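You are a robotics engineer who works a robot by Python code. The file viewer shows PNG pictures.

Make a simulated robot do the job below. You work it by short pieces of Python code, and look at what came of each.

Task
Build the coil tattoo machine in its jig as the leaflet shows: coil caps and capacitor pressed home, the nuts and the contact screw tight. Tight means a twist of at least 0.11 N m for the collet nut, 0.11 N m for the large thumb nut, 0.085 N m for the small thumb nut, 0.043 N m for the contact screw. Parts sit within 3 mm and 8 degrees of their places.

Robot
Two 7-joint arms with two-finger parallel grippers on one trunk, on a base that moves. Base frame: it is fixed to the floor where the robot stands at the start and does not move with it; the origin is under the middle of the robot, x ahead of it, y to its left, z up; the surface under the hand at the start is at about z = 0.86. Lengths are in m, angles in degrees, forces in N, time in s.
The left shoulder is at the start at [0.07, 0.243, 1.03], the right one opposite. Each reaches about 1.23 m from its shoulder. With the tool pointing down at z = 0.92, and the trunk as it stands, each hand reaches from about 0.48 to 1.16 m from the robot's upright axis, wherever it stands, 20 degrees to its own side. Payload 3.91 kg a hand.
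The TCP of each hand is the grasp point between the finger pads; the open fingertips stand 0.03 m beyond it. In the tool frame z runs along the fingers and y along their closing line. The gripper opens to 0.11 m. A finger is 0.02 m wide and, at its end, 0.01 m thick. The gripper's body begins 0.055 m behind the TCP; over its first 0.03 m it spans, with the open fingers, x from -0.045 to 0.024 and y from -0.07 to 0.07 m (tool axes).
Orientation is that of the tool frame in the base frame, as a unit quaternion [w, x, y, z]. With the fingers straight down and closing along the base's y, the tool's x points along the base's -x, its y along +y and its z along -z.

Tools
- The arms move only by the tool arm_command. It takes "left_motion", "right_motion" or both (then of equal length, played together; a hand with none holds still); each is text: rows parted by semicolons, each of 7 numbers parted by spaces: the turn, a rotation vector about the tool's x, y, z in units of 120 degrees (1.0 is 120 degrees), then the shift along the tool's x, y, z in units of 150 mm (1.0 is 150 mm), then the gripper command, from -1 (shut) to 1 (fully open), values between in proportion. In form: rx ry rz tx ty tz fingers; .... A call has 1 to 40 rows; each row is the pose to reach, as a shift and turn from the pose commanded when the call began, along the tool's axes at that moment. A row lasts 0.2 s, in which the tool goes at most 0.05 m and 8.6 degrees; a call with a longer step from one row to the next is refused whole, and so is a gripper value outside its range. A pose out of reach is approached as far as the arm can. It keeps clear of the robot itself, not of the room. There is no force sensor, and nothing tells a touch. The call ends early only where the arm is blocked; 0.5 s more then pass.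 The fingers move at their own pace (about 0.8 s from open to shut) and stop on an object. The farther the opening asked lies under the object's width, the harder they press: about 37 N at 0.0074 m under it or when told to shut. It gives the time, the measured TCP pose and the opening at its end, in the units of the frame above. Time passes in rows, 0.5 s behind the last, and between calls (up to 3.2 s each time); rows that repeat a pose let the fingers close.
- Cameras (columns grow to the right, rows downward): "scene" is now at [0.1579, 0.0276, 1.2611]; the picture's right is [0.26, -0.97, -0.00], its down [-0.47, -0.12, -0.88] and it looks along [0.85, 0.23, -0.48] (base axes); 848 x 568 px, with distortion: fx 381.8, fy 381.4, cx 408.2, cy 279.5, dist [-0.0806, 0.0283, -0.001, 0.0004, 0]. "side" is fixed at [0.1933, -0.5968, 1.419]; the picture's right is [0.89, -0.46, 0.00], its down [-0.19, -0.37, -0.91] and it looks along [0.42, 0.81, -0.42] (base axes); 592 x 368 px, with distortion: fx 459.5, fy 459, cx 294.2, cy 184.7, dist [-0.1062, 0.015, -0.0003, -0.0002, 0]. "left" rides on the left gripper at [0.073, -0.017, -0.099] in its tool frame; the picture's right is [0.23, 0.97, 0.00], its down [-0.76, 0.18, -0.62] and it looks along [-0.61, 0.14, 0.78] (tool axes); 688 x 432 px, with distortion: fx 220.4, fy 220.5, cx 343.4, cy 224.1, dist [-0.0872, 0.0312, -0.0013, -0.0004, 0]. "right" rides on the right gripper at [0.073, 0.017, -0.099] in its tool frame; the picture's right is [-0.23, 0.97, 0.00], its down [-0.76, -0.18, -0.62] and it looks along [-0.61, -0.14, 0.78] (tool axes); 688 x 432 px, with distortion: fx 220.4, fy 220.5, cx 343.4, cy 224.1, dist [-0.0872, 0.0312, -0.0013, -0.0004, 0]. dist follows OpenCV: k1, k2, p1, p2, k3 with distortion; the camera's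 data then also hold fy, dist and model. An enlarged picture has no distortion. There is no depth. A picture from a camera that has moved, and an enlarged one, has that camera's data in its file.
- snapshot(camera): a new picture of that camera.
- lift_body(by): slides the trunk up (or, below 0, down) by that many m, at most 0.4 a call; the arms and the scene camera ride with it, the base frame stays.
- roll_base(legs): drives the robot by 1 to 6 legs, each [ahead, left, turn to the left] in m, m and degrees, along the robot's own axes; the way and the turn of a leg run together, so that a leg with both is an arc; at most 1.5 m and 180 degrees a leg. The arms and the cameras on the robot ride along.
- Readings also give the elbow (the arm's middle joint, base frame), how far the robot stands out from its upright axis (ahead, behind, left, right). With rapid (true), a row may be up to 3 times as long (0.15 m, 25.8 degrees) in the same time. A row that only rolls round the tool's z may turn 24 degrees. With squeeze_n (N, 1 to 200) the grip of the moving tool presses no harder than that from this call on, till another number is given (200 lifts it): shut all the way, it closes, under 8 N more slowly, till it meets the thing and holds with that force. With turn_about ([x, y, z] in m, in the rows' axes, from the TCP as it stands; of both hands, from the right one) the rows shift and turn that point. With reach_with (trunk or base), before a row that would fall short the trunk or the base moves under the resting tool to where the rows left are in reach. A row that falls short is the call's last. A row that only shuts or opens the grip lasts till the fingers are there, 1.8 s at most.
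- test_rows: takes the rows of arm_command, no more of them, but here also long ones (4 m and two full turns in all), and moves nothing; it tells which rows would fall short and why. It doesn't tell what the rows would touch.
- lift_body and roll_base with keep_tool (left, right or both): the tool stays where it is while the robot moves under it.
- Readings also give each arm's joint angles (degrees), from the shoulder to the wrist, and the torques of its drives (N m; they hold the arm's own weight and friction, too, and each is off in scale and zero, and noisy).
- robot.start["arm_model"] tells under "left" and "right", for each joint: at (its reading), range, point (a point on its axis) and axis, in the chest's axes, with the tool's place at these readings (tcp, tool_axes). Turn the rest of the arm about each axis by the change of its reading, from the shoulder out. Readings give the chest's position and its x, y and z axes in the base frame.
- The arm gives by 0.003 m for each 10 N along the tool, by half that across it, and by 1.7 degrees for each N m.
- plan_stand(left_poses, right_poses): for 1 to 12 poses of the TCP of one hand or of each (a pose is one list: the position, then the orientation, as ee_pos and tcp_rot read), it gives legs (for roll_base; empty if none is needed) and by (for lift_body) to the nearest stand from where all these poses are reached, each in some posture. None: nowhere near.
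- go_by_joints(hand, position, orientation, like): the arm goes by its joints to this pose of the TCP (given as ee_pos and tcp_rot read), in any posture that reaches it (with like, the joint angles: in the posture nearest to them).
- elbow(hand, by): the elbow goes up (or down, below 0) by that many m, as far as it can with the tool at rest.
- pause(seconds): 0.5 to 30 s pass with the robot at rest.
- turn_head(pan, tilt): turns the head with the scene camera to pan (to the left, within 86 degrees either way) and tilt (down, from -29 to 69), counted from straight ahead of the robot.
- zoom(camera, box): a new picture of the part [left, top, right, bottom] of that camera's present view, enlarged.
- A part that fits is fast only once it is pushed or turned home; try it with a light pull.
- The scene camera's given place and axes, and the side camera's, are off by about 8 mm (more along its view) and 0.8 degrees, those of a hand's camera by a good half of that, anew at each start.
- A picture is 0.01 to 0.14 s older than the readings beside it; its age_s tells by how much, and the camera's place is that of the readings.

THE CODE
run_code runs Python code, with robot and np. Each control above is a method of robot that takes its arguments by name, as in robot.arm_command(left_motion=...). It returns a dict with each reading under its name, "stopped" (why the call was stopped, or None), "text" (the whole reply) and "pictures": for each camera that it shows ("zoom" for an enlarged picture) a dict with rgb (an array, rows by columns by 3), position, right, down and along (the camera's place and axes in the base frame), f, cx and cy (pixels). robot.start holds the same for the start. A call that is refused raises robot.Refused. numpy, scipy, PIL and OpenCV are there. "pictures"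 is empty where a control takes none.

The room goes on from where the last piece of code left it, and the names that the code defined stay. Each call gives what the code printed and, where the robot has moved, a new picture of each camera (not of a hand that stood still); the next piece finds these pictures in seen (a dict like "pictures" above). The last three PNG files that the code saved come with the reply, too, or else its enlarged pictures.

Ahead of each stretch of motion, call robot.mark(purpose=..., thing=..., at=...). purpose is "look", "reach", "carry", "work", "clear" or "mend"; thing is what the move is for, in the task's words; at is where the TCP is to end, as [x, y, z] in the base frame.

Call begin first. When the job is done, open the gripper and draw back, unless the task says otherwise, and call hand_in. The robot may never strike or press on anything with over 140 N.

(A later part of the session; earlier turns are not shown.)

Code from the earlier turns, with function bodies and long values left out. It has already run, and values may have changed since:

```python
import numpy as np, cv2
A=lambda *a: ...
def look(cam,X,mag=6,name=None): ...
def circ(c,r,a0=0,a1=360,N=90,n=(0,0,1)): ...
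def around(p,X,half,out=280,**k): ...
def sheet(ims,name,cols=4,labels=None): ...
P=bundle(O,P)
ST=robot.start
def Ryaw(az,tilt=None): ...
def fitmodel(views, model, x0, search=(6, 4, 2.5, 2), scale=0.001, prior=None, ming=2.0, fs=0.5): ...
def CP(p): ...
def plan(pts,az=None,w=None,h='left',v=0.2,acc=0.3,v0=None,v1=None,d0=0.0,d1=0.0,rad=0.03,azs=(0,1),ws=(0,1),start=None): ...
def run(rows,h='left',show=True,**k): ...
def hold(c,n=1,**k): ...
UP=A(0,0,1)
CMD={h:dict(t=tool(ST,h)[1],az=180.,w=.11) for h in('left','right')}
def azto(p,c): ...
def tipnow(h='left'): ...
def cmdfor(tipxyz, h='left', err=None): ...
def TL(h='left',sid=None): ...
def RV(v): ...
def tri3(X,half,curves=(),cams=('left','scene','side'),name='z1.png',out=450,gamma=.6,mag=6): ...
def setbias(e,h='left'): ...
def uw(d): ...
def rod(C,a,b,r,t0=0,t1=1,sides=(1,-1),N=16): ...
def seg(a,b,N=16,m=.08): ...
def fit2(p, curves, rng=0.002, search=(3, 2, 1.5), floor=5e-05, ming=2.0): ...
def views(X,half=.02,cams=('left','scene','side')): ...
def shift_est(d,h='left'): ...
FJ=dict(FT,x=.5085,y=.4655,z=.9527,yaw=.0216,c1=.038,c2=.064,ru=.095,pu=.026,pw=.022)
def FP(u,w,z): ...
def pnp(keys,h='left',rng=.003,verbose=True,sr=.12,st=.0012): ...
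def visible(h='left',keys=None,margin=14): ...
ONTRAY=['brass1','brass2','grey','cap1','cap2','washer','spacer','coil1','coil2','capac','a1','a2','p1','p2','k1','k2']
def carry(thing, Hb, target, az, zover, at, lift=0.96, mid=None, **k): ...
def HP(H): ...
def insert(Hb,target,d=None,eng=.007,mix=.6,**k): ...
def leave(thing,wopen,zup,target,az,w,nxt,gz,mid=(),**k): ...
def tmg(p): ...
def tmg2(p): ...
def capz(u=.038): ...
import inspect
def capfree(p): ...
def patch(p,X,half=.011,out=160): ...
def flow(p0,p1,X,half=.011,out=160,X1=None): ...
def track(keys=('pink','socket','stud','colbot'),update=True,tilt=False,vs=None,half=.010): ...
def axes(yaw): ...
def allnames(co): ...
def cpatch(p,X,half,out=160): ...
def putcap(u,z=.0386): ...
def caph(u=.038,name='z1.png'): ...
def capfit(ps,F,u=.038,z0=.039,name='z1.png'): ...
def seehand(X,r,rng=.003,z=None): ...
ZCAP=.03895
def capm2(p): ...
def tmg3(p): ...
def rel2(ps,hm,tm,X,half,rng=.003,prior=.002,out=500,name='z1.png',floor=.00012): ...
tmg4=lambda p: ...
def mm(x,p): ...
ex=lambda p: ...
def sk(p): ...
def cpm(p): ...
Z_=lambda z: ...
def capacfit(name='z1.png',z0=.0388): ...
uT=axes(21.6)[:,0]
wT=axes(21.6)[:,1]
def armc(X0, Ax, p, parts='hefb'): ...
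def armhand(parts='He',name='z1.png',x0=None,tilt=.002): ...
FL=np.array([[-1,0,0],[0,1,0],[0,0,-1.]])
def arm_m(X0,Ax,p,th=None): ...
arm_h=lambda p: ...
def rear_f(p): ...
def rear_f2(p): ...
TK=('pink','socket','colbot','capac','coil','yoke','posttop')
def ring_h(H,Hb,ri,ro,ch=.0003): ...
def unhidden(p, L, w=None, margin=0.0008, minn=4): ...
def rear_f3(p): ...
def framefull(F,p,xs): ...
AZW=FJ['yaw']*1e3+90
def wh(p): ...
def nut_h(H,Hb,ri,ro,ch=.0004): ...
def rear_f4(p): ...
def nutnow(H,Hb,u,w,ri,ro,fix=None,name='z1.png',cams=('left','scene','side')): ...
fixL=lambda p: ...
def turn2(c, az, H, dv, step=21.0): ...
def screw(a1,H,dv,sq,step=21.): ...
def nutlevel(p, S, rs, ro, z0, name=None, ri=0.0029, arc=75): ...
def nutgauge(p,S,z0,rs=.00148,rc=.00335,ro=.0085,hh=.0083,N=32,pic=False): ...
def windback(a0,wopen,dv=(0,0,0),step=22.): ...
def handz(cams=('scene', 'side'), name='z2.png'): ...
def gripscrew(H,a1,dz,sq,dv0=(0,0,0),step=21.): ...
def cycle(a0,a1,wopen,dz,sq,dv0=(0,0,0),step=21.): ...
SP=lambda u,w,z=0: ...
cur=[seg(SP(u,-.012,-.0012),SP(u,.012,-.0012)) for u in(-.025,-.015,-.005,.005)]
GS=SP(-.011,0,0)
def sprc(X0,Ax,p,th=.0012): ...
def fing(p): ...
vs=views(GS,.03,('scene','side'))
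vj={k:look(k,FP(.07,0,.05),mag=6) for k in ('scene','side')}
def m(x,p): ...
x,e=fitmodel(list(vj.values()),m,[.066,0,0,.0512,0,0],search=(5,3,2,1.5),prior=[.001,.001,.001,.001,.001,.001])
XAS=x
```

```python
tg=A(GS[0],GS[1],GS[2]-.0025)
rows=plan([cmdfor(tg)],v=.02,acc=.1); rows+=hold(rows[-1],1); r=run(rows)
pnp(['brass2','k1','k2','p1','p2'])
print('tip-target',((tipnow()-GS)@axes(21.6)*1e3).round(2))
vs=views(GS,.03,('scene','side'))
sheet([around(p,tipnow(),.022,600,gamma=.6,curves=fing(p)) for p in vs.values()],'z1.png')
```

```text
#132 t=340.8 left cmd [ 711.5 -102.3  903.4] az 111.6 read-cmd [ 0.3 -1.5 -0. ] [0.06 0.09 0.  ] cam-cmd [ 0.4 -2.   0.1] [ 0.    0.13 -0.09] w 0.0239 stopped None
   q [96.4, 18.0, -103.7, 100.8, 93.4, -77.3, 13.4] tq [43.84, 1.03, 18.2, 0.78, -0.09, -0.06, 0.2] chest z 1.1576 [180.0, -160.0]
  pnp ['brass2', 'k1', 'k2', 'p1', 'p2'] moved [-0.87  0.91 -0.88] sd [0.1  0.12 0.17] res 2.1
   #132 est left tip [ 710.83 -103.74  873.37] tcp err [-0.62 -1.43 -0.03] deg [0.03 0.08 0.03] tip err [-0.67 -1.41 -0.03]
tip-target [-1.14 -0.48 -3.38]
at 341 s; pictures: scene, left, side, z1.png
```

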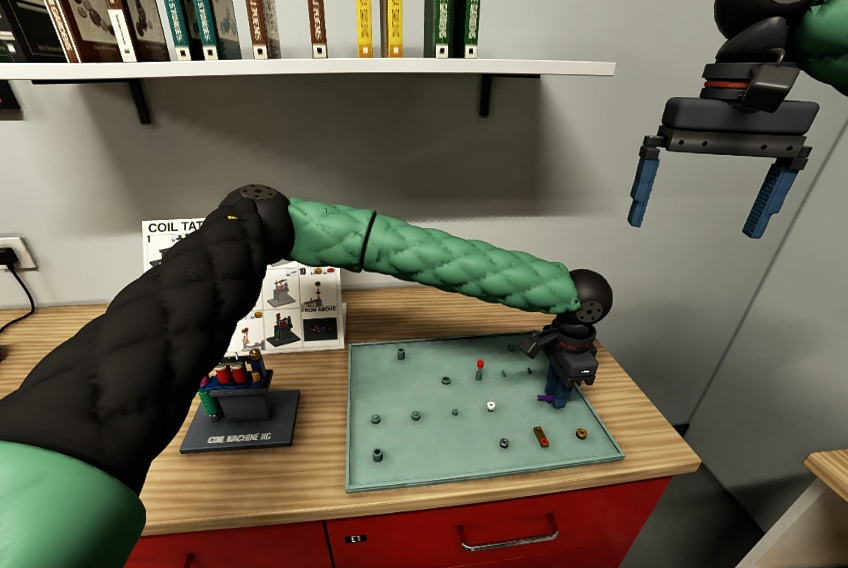

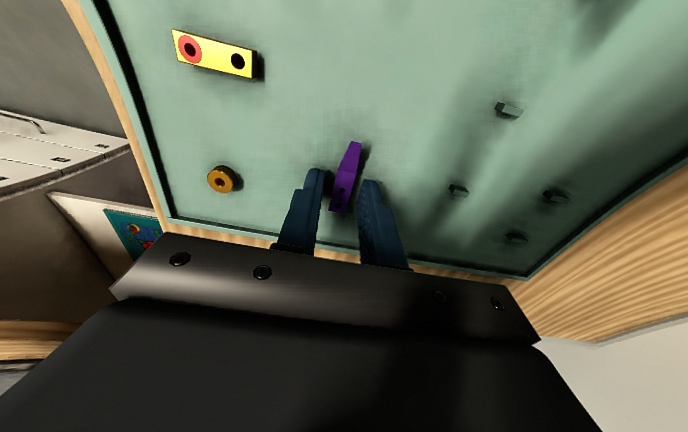

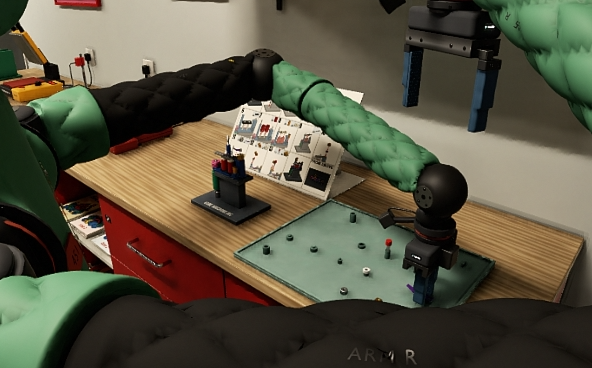

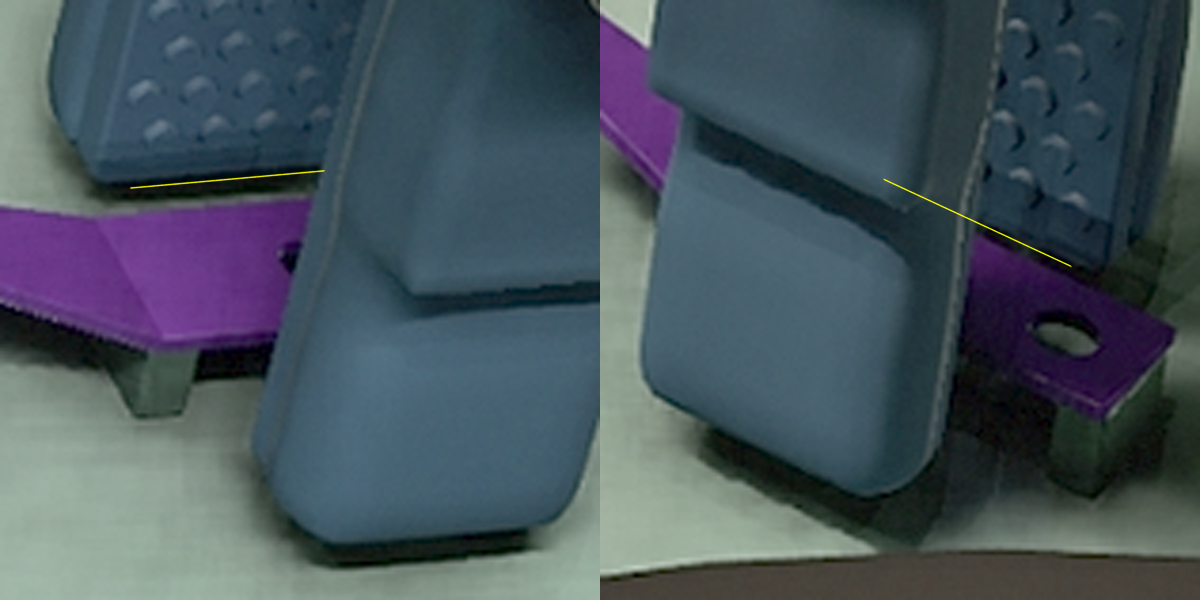

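```python
c=CMD['left']; t1=c['t']+UP*.0009+uT*.0007+wT*.0003
rows=hold(dict(c,t=t1),2); rows+=hold(rows[-1],1,w=0.0); r=run(rows,squeeze_n=12)
pnp(['brass2','k1','k2']); R_,t_=TL()
def sprhand(z,name='z1.png'):
    R_,t_=TL(); pl=look('left',HP(A(0,0,.028)),mag=5)
    def m(x,p): return unhidden(p,sprc(t_+R_@A(x[0],x[1],z),R_@RV([0,0,x[2]])@FL,p)+[seg(t_+R_@(A(x[0],x[1],z)+RV([0,0,x[2]])@A(.0257,s*.0055,0)),t_+R_@(A(x[0],x[1],z)+RV([0,0,x[2]])@A(.0257,0,0))) for s in()])
    x,e=fitmodel([pl],m,[-.0115,0,0],search=(8,5,3,2),prior=[.002,.001,.03]); print('spring in hand',(x[:2]*1e3).round(2),round(z*1e3,2),np.degrees(x[2]).round(2),e)
    sheet([around(pl,HP(A(0,0,.028)),.022,600,curves=m(x,pl),gamma=.6)],name); return A(x[0],x[1],z),x[2]
HS,ys=sprhand(((P['p1']-t_)@R_)[2]+.0002); HSb=HS+A(0,0,.0012)
for k in('p1','p2'): ONTRAY.remove(k)
AZW=FJ['yaw']*1e3+90
r=carry('front spring',HSb,FP(XAS[0],XAS[1],.0675),AZW+1.0,.078,FP(.066,0,.052),mid=[FP(.20,0,.080),FP(.070,-.0008,.078)])
tri3(FP(.062,0,.062),.022,lambda p: unhidden(p,sprc(HP(HS),TL()[0]@FL,p)),out=520,name='z2.png')
```

```text
#133 t=342.5 left cmd [ 712.  -102.9  904.3] az 111.6 read-cmd [ 0.6 -1.4  0.8] [-0.03  0.16  0.  ] cam-cmd [-0.6 -0.5  1.1] [-0.09  0.12  0.05] w 0.0116 stopped None
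   q [96.4, 18.1, -103.5, 100.8, 93.6, -77.4, 13.3] tq [43.17, 0.42, 17.36, 1.32, 0.07, -0.13, 0.23] chest z 1.1577 [180.0, -160.0]
  pnp ['brass2', 'k1', 'k2'] moved [0.38 1.03 1.51] sd [0.14 0.17 0.32] res 0.3
   #133 est left tip [ 711.72 -103.32  875.78] tcp err [-0.24 -0.4   1.48] deg [-0.08  0.15 -0.02] tip err [-0.32 -0.44  1.48]
Traceback (most recent call last):
  File "code166", line 9, in <module>
    HS,ys=sprhand(((P['p1']-t_)@R_)[2]+.0002); HSb=HS+A(0,0,.0012)
          ~~~~~~~^^^^^^^^^^^^^^^^^^^^^^^^^^^^
  File "code166", line 7, in sprhand
    x,e=fitmodel([pl],m,[-.0115,0,0],search=(8,5,3,2),prior=[.002,.001,.03]); print('spring in hand',(x[:2]*1e3).round(2),round(z*1e3,2),np.degrees(x[2]).round(2),e)
        ~~~~~~~~^^^^^^^^^^^^^^^^^^^^^^^^^^^^^^^^^^^^^^^^^^^^^^^^^^^^^^^^^^^^
ValueError: operands could not be broadcast together with shapes (49,2) (38,2)
at 343 s; pictures: scene, left, side, 1547_zoom.png, 1548_zoom.png, 1549_zoom.png
```

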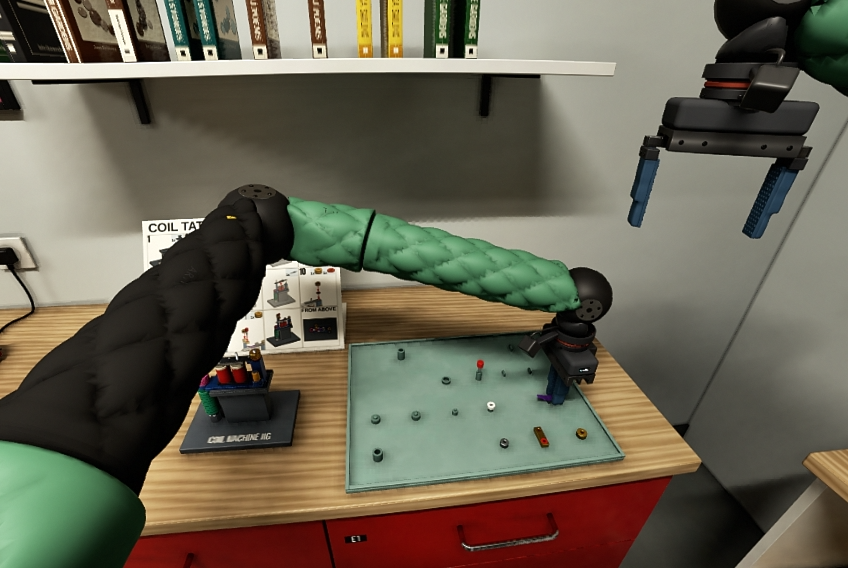

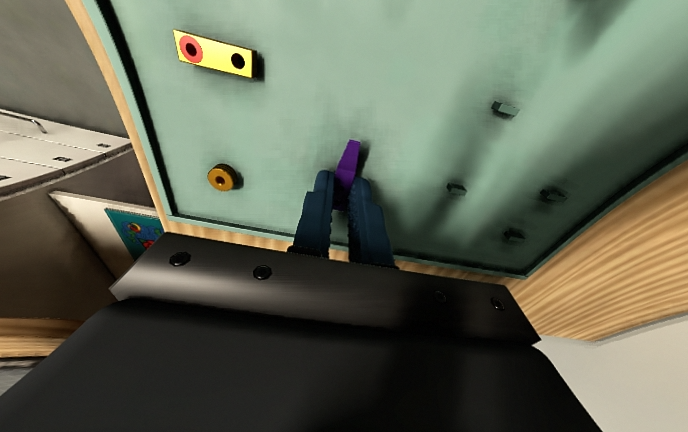

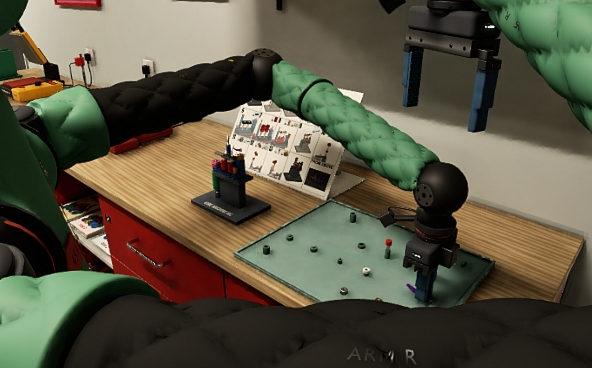

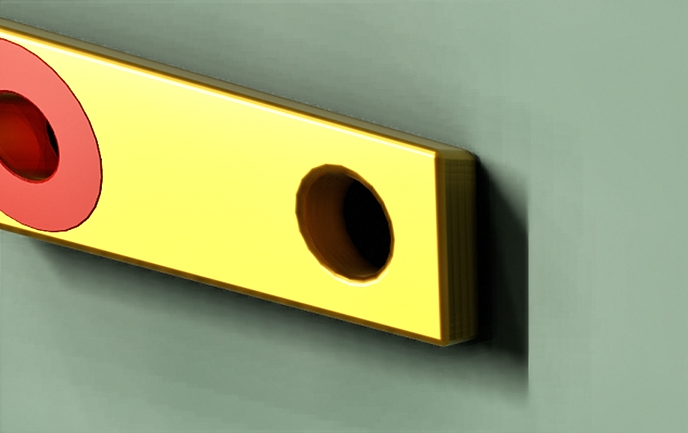

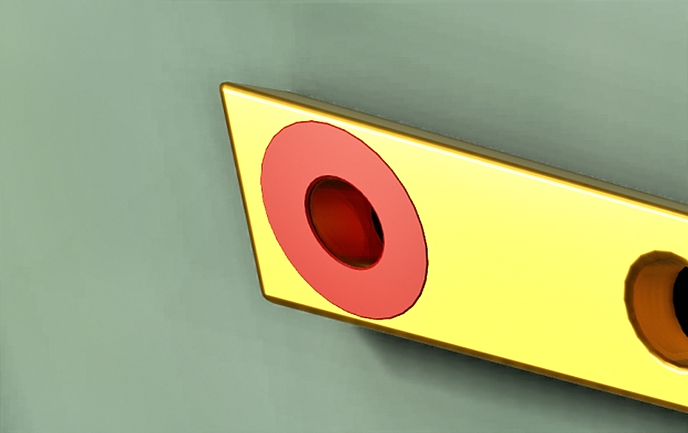

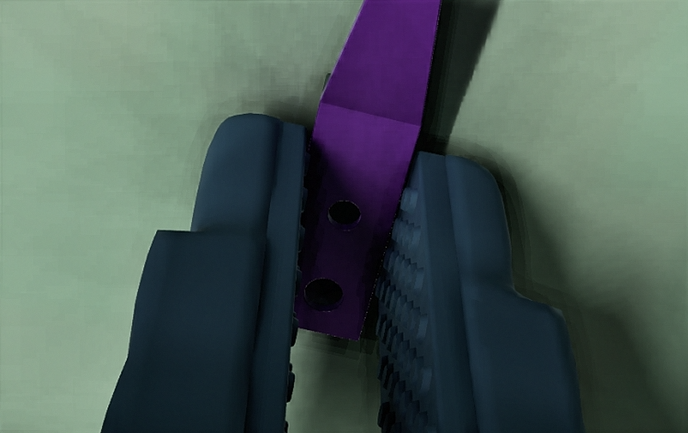

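```python
vs=views(GS,.03,('scene','side'))
print('tip-target',((tipnow()-GS)@axes(21.6)*1e3).round(2))
def fing2(p):
    R_,t_=TL(); w=ST['left_grip_width']; T=lambda *a: t_+R_@A(*a)
    return [seg(T(-.01,s*w/2,.03),T(.01,s*w/2,.03),N=24,m=0) for s in(1,-1)]+[seg(T(x,s*w/2,.03),T(x,s*w/2,.02),m=0) for s in(1,-1) for x in(-.01,.01)]
sheet([around(p,tipnow(),.018,750,gamma=.6,curves=fing2(p)) for p in vs.values()],'z1.png')
sheet([around(p,tipnow(),.018,750,gamma=.5) for p in vs.values()],'z2.png')
```

```text
tip-target [-1.22  0.5  -0.97]
at 343 s; pictures: z1.png, z2.png
```

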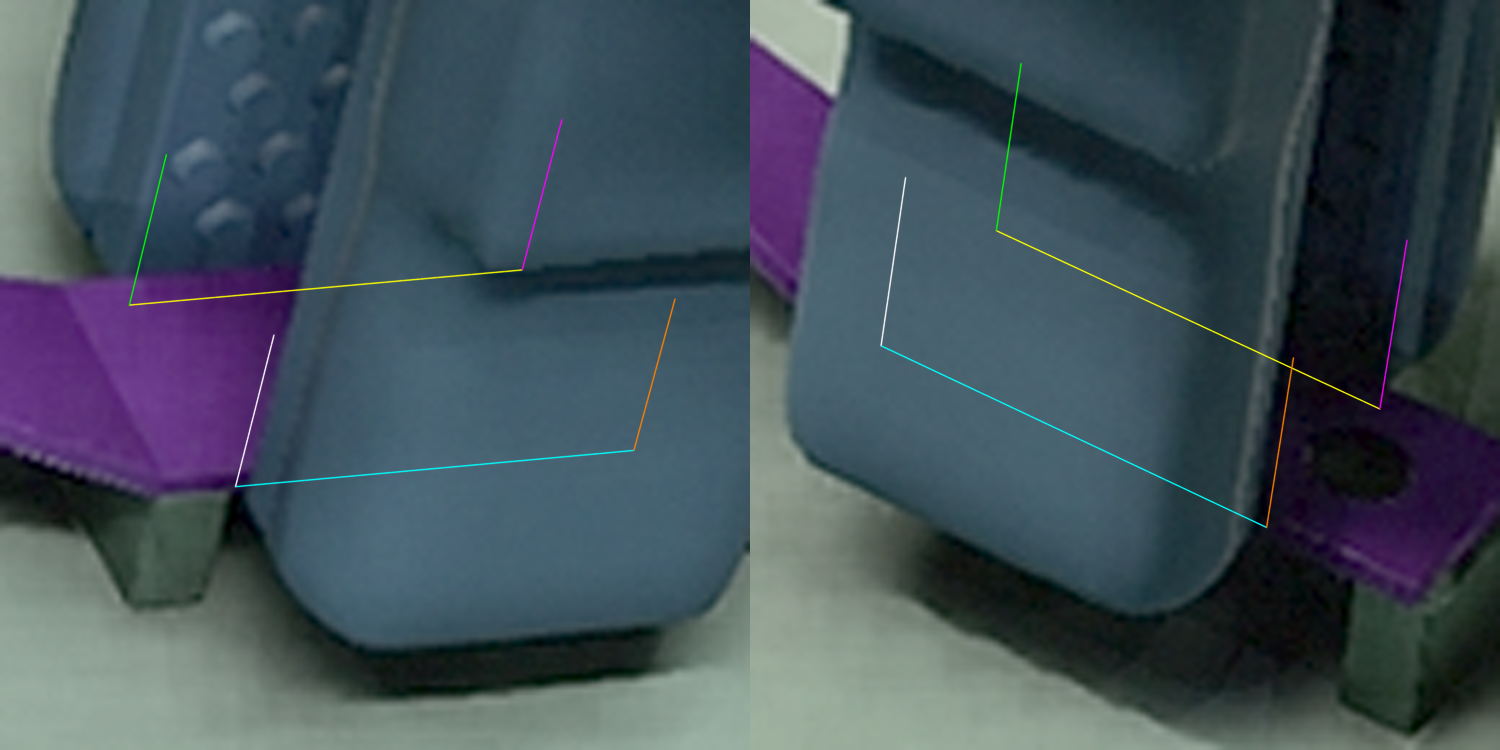

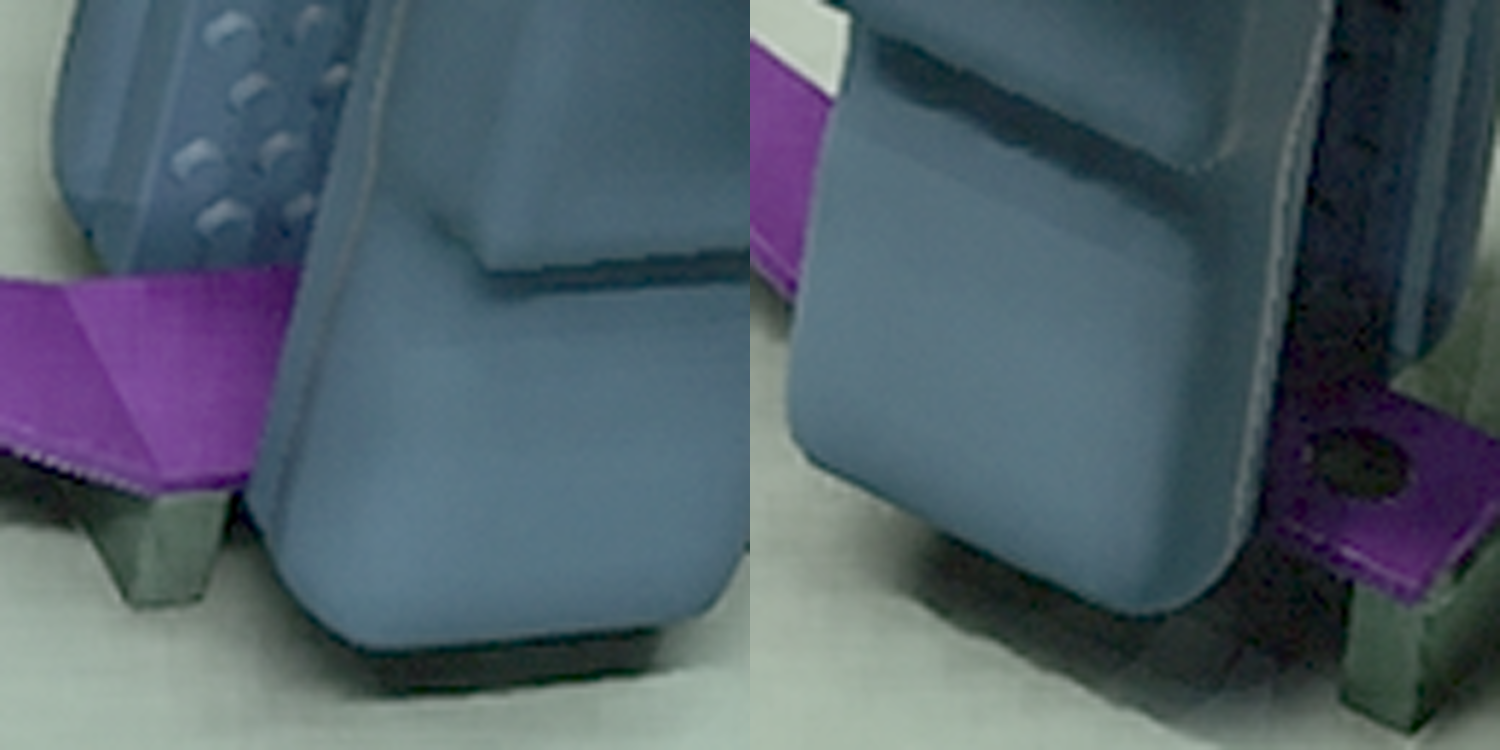

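```python
def spr_l(X0,Ax,p):
    Q=lambda u,w,z=0: X0+Ax@A(u,w,z); az=azto(p,X0)
    return [circ(Q(0,0,-.0001),.0025,N=24),circ(Q(-.012,0,-.0001),.002,N=20),seg(Q(-.0257,-.005),Q(-.0257,.005)),seg(Q(.006,-.002,-.0002),Q(.006,.005,-.0002)),seg(Q(-.0255,.006,-.0002),Q(-.021,.006,-.0002),N=8),seg(Q(-.0255,-.006,-.0006),Q(-.0215,-.006,-.0006),N=8)]
def sprhand(z,name='z1.png'):
    R_,t_=TL(); pl=look('left',HP(A(0,0,.028)),mag=5)
    m=lambda x,p: spr_l(t_+R_@A(x[0],x[1],z),R_@RV([0,0,x[2]])@FL,p)
    x,e=fitmodel([pl],m,[-.0120,0,0],search=(8,5,3,2),prior=[.002,.001,.03]); print('spring in hand',(x[:2]*1e3).round(2),round(z*1e3,2),np.degrees(x[2]).round(2),e)
    sheet([around(pl,HP(A(0,0,.028)),.022,600,curves=m(x,pl),gamma=.5)],name); return A(x[0],x[1],z),x[2]
HS,ys=sprhand(.0286); HSb=HS+A(0,0,.0012)
for k in('p1','p2'): ONTRAY.remove(k)
AZW=FJ['yaw']*1e3+90
r=carry('front spring',HSb,FP(XAS[0],XAS[1],.0675),AZW+1.0,.078,FP(.066,0,.052),mid=[FP(.20,0,.080),FP(.070,-.0008,.078)])
HS,ys=sprhand(.0286); HSb=HS+A(0,0,.0012)
tri3(FP(.062,0,.062),.022,lambda p: unhidden(p,sprc(HP(HS),TL()[0]@FL,p)),out=520,name='z2.png')
```

```text
spring in hand [-11.85  -0.04] 28.6 0.06 [(0.41, 0.99)]
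21 [605,-14,880] [605,-14,891] [605,-14,911] [597,-14,941] [564,-13,962] [526,-12,972] [488,-10,979] [449,-9,986] [410,-7,993] [371,-6,1000] [333,-5,1007] [294,-3,1013] [255,-2,1020] [216,-1,1026] [177,0,1030] [138,0,1031] [104,0,1031] [82,1,1030] [69,1,1029] [58,1,1024] [55,1,1019]
#134 t=347.7 left cmd [ 527.6  415.  1049.5] az 111.8 read-cmd [ 0.2 -0.1  0.7] [-0.13  0.22 -0.22] cam-cmd [-1.2  0.5 -0.5] [-0.11  0.17 -0.25] w 0.0116 stopped None
   q [109.4, 82.3, -99.2, 132.8, 98.5, -95.5, -17.7] tq [15.72, -10.1, 15.65, -0.34, -0.13, -0.17, 0.13] chest z 1.16 [150.0, -190.0]
spring in hand [-11.74  -0.16] 28.6 0.31 [(0.44, 0.9)]
at 348 s; pictures: scene, left, side, z1.png, z2.png
```

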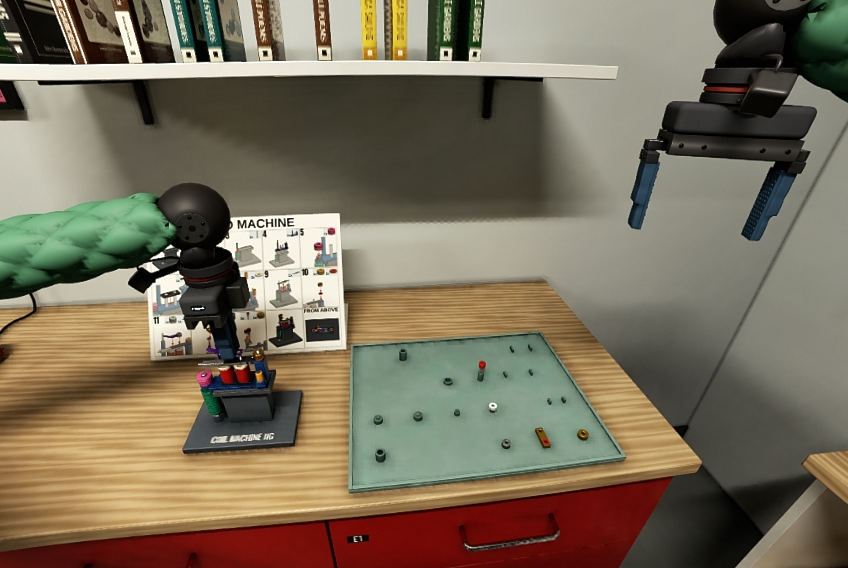

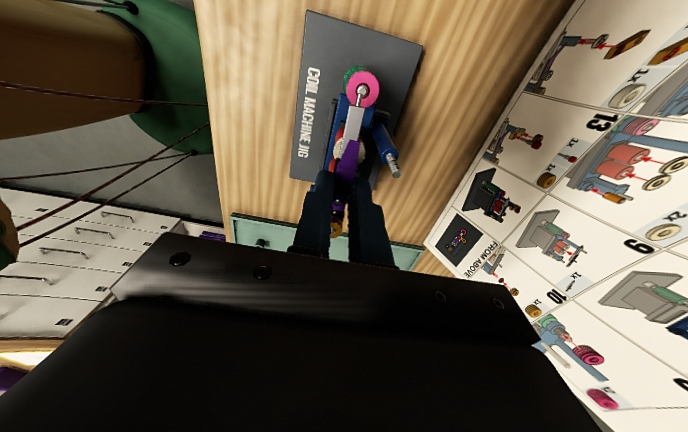

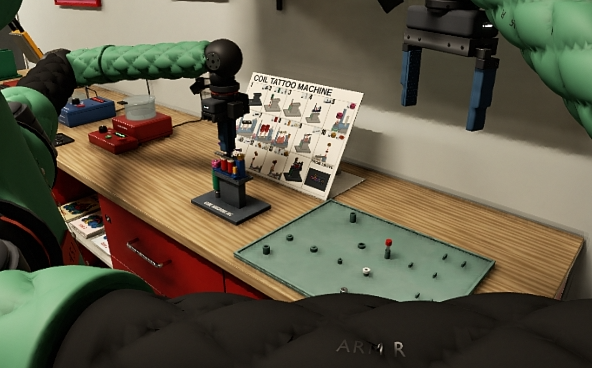

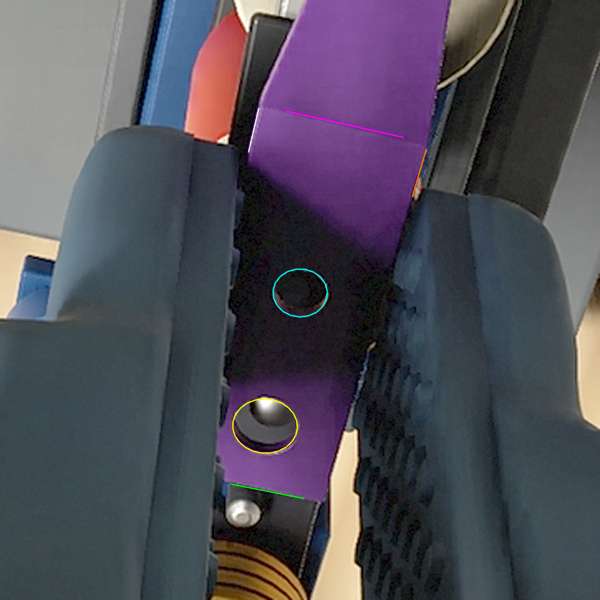

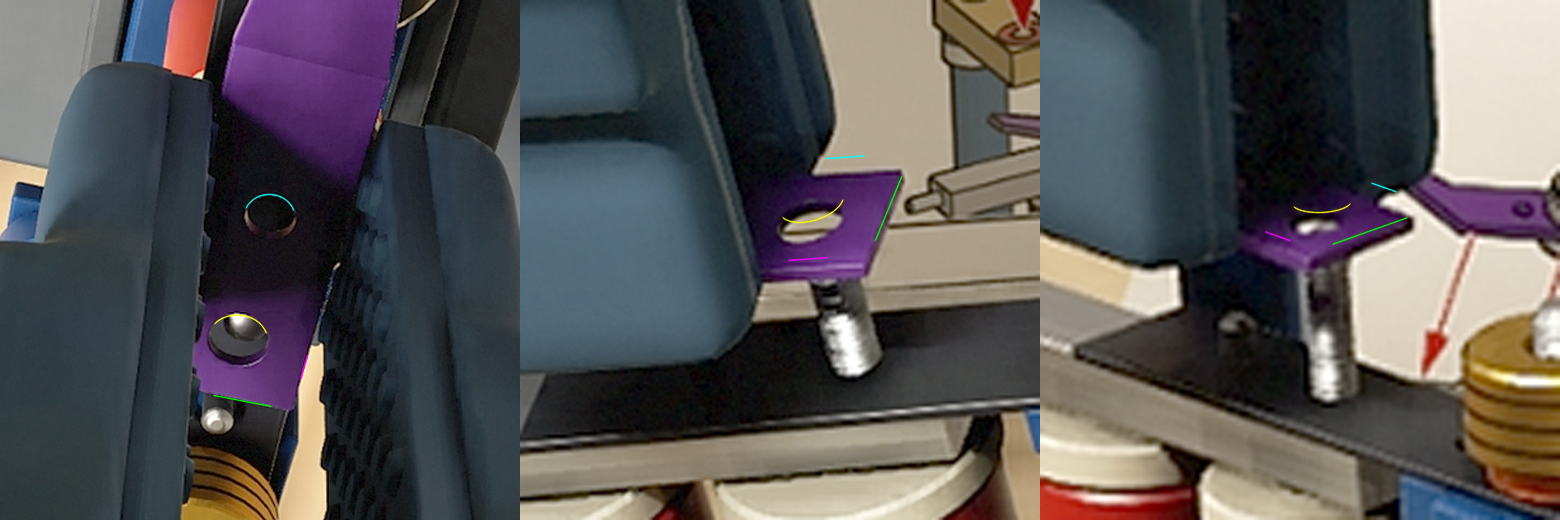

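```python
shift_est(-UP*.002)
def spr_h(p):
    X0=HP(HS); Ax=TL()[0]@FL; Q=lambda u,w,z=0: X0+Ax@A(u,w,z); az=azto(p,X0); th=.0012
    if p['cam']=='left': return spr_l(X0,Ax,p)
    return [circ(Q(0,0,-.0001),.0025,az-65,az+65,16),circ(Q(0,0,-th),.0025,az+115,az+245,16),seg(Q(.0,.006,-.0002),Q(.006,.006,-.0002)),seg(Q(-.001,-.006,-th),Q(.006,-.006,-th)),seg(Q(.006,-.005,-th),Q(.006,.006,-th))]
def stud_f(p):
    S=FP(XAS[0],XAS[1],0); az=azto(p,S)
    if p['cam']=='left': return [circ(FP(.084,0,.0535),.0015,az+80,az+280,14)]+rod(CP(p),FP(.026,.022,.05),FP(.026,.022,.064),.0055)+rod(CP(p),FP(.026,.022,.069),FP(.026,.022,.087),.00245)
    return rod(CP(p),S+UP*.052,S+UP*.058,.00195,N=12)+[circ(S+UP*.0513,.00195,az-65,az+65,12)]
track(TK)
vs=views(FP(.066,0,.06),.03); vs['left']=look('left',FP(.045,0,.06),mag=2.2)
d=rel2(vs,spr_h,stud_f,FP(.066,0,.06),.02,out=500,rng=.002)
print('hole',uw(HP(HSb)+d-FP(XAS[0],XAS[1],0)))
# armature's direction, in the hand camera, against frame features
pl=look('left',FP(.03,0,.05),mag=2.2)
def m(x,p):
    o=A(x[0],x[1],x[2]); F=lambda *a: FP(*a)+o; az=azto(p,F(0,0,0)); wb=lambda u: x[3]+x[4]*(.095-u)
    out=[circ(F(0,0,.0217),.0112,AZW+35,AZW+145,N=24),circ(F(0,0,.0217),.0112,AZW-145,AZW-35,N=24),circ(F(.084,0,.0535),.0015,az+80,az+280,14)]
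    out+=rod(CP(p),F(.026,.022,.045),F(.026,.022,.064),.0055)+rod(CP(p),F(.026,.022,.069),F(.026,.022,.087),.00245)
    out+=[seg(F(.004,wb(.004)+s*x[5],.0498),F(.026,wb(.026)+s*x[5],.0498),N=24) for s in(1,)]+[seg(F(.004,wb(.004)-x[5],.044),F(.030,wb(.030)-x[5],.044),N=24)]
    return out
x,e=fitmodel([pl],m,[0,0,0,0,0,.005],search=(10,6,3,2),prior=[.002,.002,.002,.00001,.05,.0002]); print((x[:4]*1e3).round(2),'front of bar w',(x[3]+x[4]*.09)*1e3,'deg',np.degrees(-x[4]),x[5],e)
sheet([around(pl,FP(.035,0,.05),.06,900,gamma=.6,curves=m(x,pl))],'z2.png')
```

```text
frame moved (u,w,z) [ 0.14  0.02 -0.08] turn (yaw,pitch,roll) [0.04] n 9 rms 0.08
  from ref [0.15 0.07 0.  ] -0.29
   left held [-0.07 -0.09] rms 0.28 inl 0.63 fixed [ 0.47 -0.27] rms 0.32 inl 0.70 resid [0.06 0.19]
   scene held [-0.48 -0.04] rms 0.39 inl 0.62 fixed [-0.09 -0.24] rms 0.24 inl 0.81 resid [-0.13  0.04]
   side held [-0.64 -0.25] rms 0.37 inl 0.65 fixed [-0.18 -0.2 ] rms 0.33 inl 0.69 resid [0.06 0.07]
   rel [-0.04 -0.63  0.3 ] sd [0.13 0.14 0.14]
hole [-0.29 -0.79 65.8 ]
[-0.26  0.65  2.93  0.  ] front of bar w -0.18866725232335083 deg 0.12048821389572521 0.0071067804554971695 [(0.31, 0.99)]
at 348 s; pictures: z1.png, z2.png
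```

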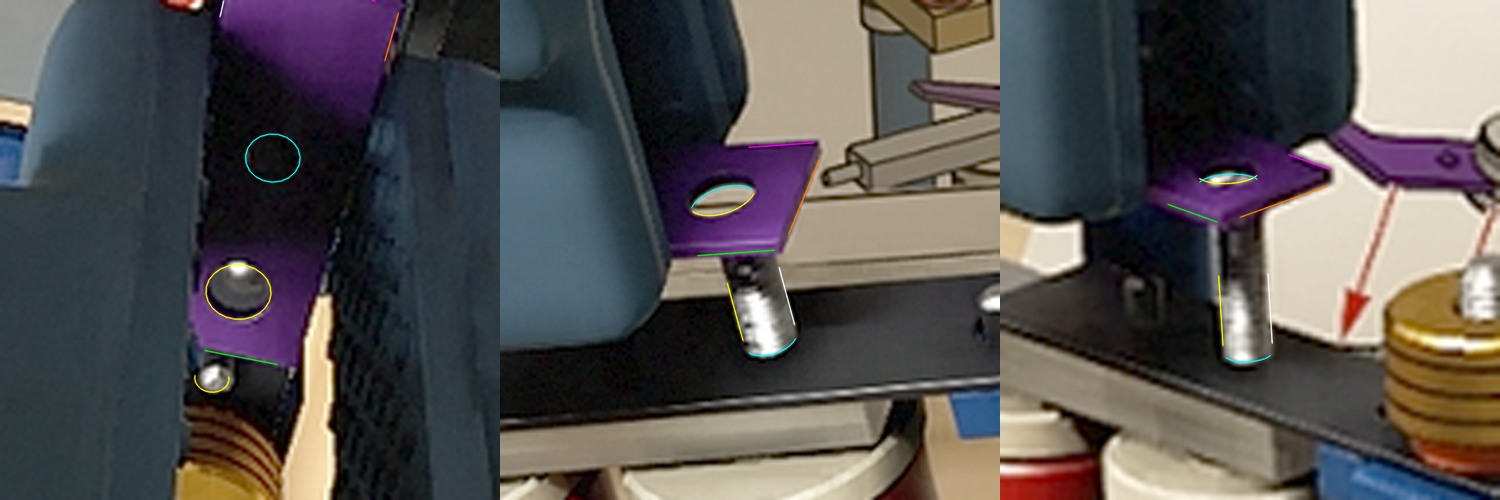

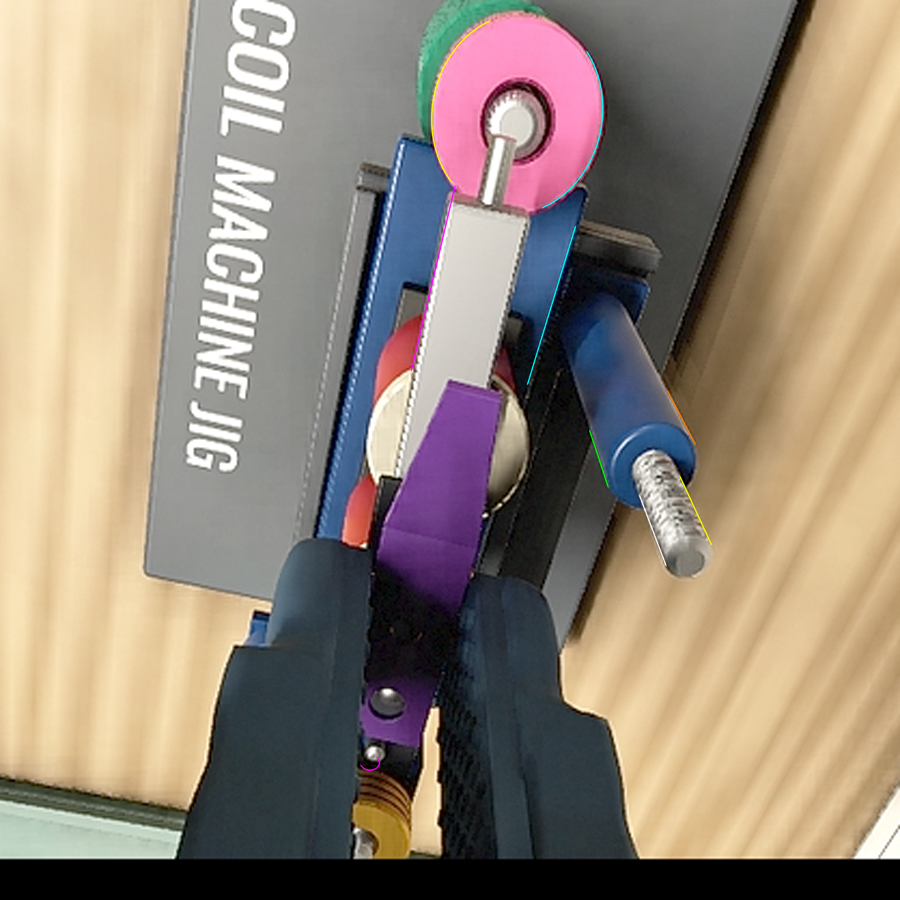

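```python
def mf(x,p):
    o=A(x[0],x[1],x[2]); F=lambda *a: FP(*a)+o; az=azto(p,F(0,0,0))
    out=[circ(F(0,0,.0217),.0112,AZW+35,AZW+145,N=24),circ(F(0,0,.0217),.0112,AZW-145,AZW-35,N=24),circ(F(0,0,.022),.00458,AZW-120,AZW+120,N=24)]
    out+=[circ(F(.026,.022,.0905),.00148,N=20)]+rod(CP(p),F(.026,.022,.045),F(.026,.022,.064),.0055)+rod(CP(p),F(.026,.022,.069),F(.026,.022,.087),.00245)
    out+=[circ(F(.038,0,ZCAP+.0003),.011,AZW+60,AZW+110,N=14),circ(F(.084,0,.0535),.0015,az+80,az+280,14)]
    return out
xo,e=fitmodel([pl],mf,[0,0,.001],search=(8,5,3,2),prior=[.002,.002,.002]); print(uw(xo),e)
F=lambda *a: FP(*a)+xo
sheet([around(pl,FP(.03,0,.05),.045,900,gamma=.6,curves=mf(xo,pl)+[seg(F(.002,s*.005,.05),F(.04,s*.005,.05),m=0) for s in(1,0,-1)])],'z2.png')
def mb(x,p):
    wb=lambda u: x[0]+x[1]*(u-.015)
    return [seg(F(.004,wb(.004)+x[2],.0499),F(.024,wb(.024)+x[2],.0499),N=24),seg(F(.004,wb(.004)-x[2],.044),F(.030,wb(.030)-x[2],.044),N=24)]
x,e=fitmodel([pl],mb,[-.003,.03,.005],search=(8,5,3,2),prior=[.003,.05,.0003]); print('bar w at u=15',x[0]*1e3,'slope deg',np.degrees(x[1]),x[2],e)
sheet([around(pl,FP(.02,0,.05),.03,700,gamma=.6,curves=mb(x,pl))],'z3.png')
```

```text
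[-0.43  0.26  0.13] [(0.56, 1.0)]
bar w at u=15 -2.857245284641773 slope deg 2.6507069577417077 0.004500485466489413 [(0.11, 1.0)]
at 348 s; pictures: z2.png, z3.png
```

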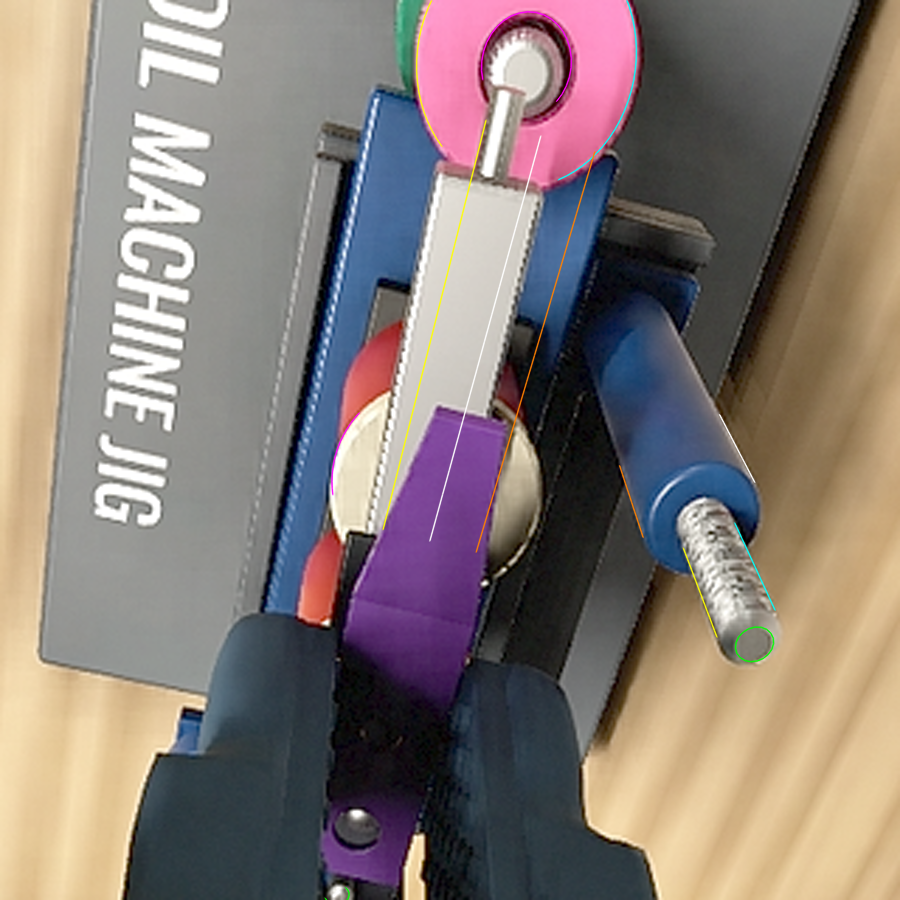

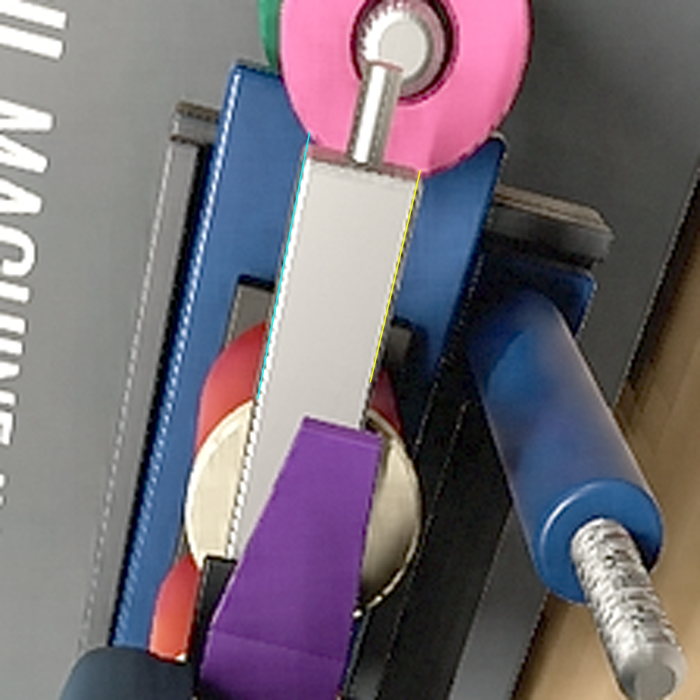

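```python
shift_est(d); c=CMD['left']; az1=c['az']+.8
dv=FP(XAS[0],XAS[1],.0520)-HP(HSb); t1=c['t']+dv+(Ryaw(c['az'])-Ryaw(az1))@A(HS[0],HS[1],0)
mid=dict(c,t=A(t1[0],t1[1],c['t'][2]),az=az1)
rows=hold(mid,2)+plan([t1+UP*.004],start=mid,v=.02,acc=.1,v0=.012,d0=.004); r=run(rows)
vs=views(FP(.066,0,.056),.03); vs['left']=look('left',FP(.045,0,.055),mag=2.2)
d=rel2(vs,spr_h,lambda p: stud_f(p) if p['cam']=='left' else None,FP(.062,0,.056),.02,out=500,rng=.002)
print('hole',uw(HP(HSb)+d-FP(XAS[0],XAS[1],0)))
tri3(FP(.058,0,.056),.014,cams=('left',),name='z2.png',out=600,gamma=.4)
```

```text
#135 t=349.7 left cmd [ 528.3  415.  1039.7] az 112.6 read-cmd [-1.9 -1.   1.3] [-0.03 -0.25 -0.03] cam-cmd [-2.4  0.   1.2] [-0.01 -0.24 -0.07] w 0.0116 stopped None
   q [108.5, 82.5, -99.4, 133.1, 97.3, -94.6, -16.7] tq [15.38, -10.13, 15.34, -0.44, 0.03, -0.2, 0.15] chest z 1.1599 [150.0, -190.0]
   left held [ 0.01 -0.04] rms 0.33 inl 0.56 fixed [ 0.39 -0.75] rms 0.34 inl 0.68 resid [0.14 0.35]
   scene held [-0.64 -0.7 ] rms 0.44 inl 0.56 fixed [0. 0.]  resid [-0.12 -0.09]
   side held [-0.87 -0.82] rms 0.39 inl 0.63 fixed [0. 0.]  resid [-0.28  0.2 ]
   rel [-0.16 -0.55  1.22] sd [0.13 0.14 0.13]
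hole [-0.16 -0.55 57.22]
at 350 s; pictures: scene, left, side, z1.png, z2.png
```

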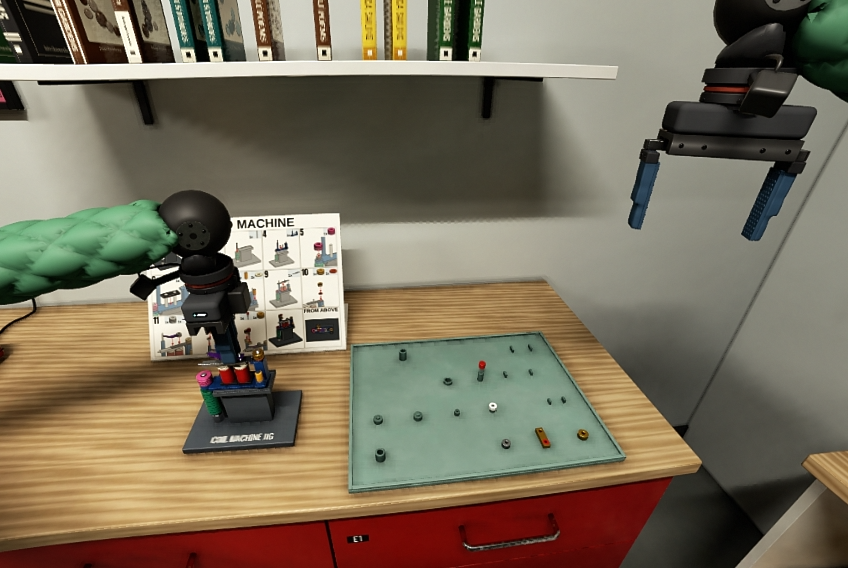

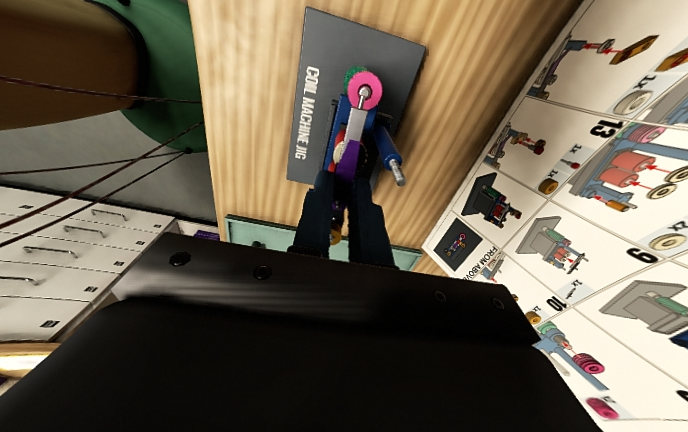

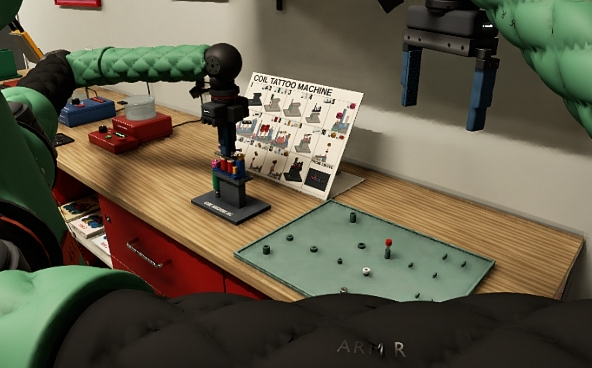

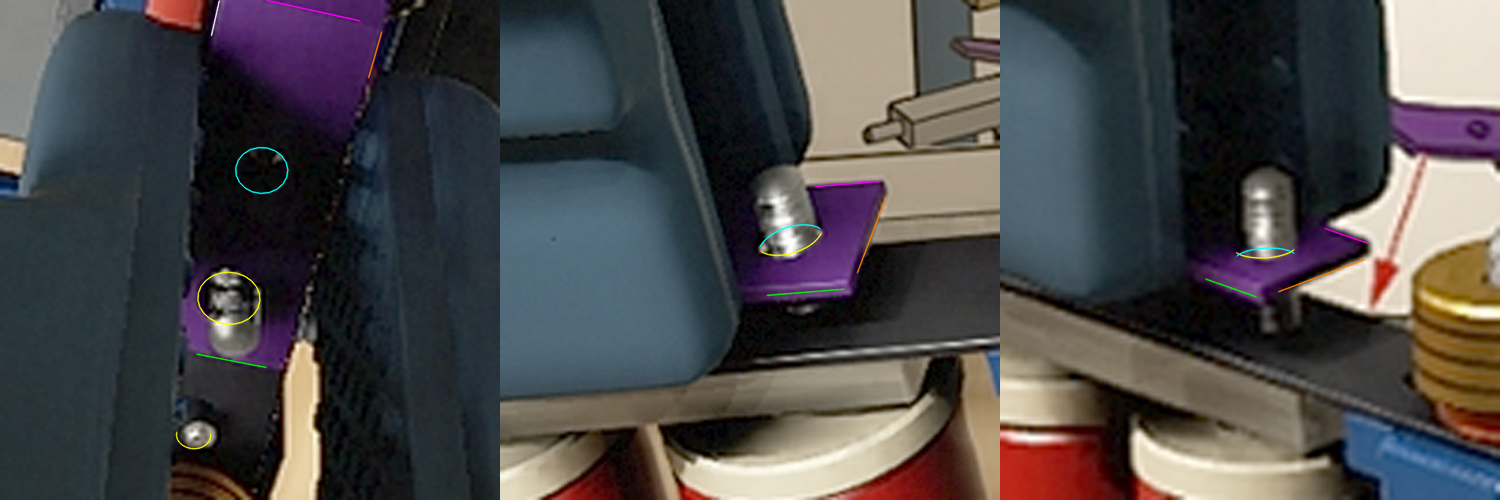

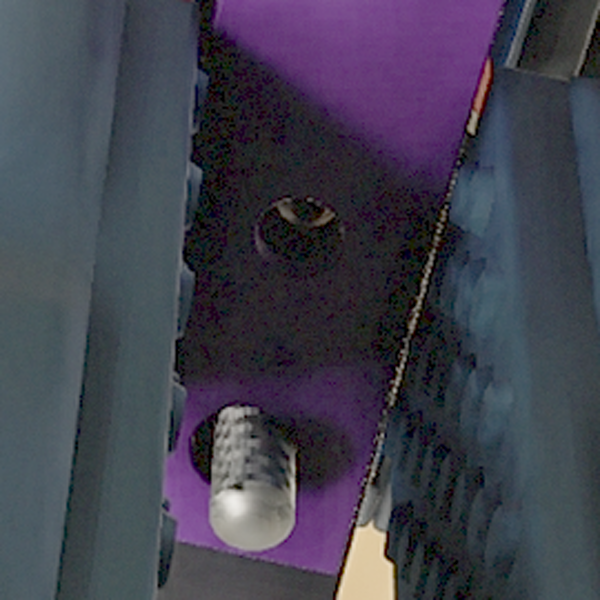

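```python
r=insert(HSb,FP(XAS[0],XAS[1]-.0001,.0516),d=d,v=.012)
vs=views(FP(.066,0,.054),.03); vs['left']=look('left',FP(.045,0,.055),mag=2.2)
d=rel2(vs,spr_h,lambda p: stud_f(p) if p['cam']=='left' else None,FP(.062,0,.054),.02,out=500,rng=.002)
print('hole',uw(HP(HSb)+d-FP(XAS[0],XAS[1],0)))
tri3(FP(.058,0,.054),.014,cams=('left',),name='z2.png',out=600,gamma=.4)
```

```text
#136 t=350.8 left cmd [ 528.8  415.  1034.1] az 112.6 read-cmd [-1.7 -1.2  4.7] [-0.06 -0.1  -0.03] cam-cmd [-1.7 -1.   4.8] [-0.06 -0.18 -0.06] w 0.0116 stopped None
   q [108.2, 82.3, -99.5, 133.0, 97.1, -94.4, -16.7] tq [13.62, -11.11, 13.59, -0.25, -0.22, 0.43, 0.2] chest z 1.1601 [150.0, -190.0]
   left held [-0.08  0.07] rms 0.33 inl 0.56 fixed [-0.89 -2.61] rms 0.34 inl 0.65 resid [0.85 1.5 ]
   scene held [1.22 0.56] rms 0.32 inl 0.66 fixed [0. 0.]  resid [-0.44  0.44]
   side held [0.44 0.69] rms 0.40 inl 0.56 fixed [0. 0.]  resid [-0.88  0.03]
   rel [ 1.57  0.36 -0.41] sd [0.12 0.14 0.13]
hole [ 1.57  0.26 51.19]
at 351 s; pictures: scene, side, z1.png, z2.png
```

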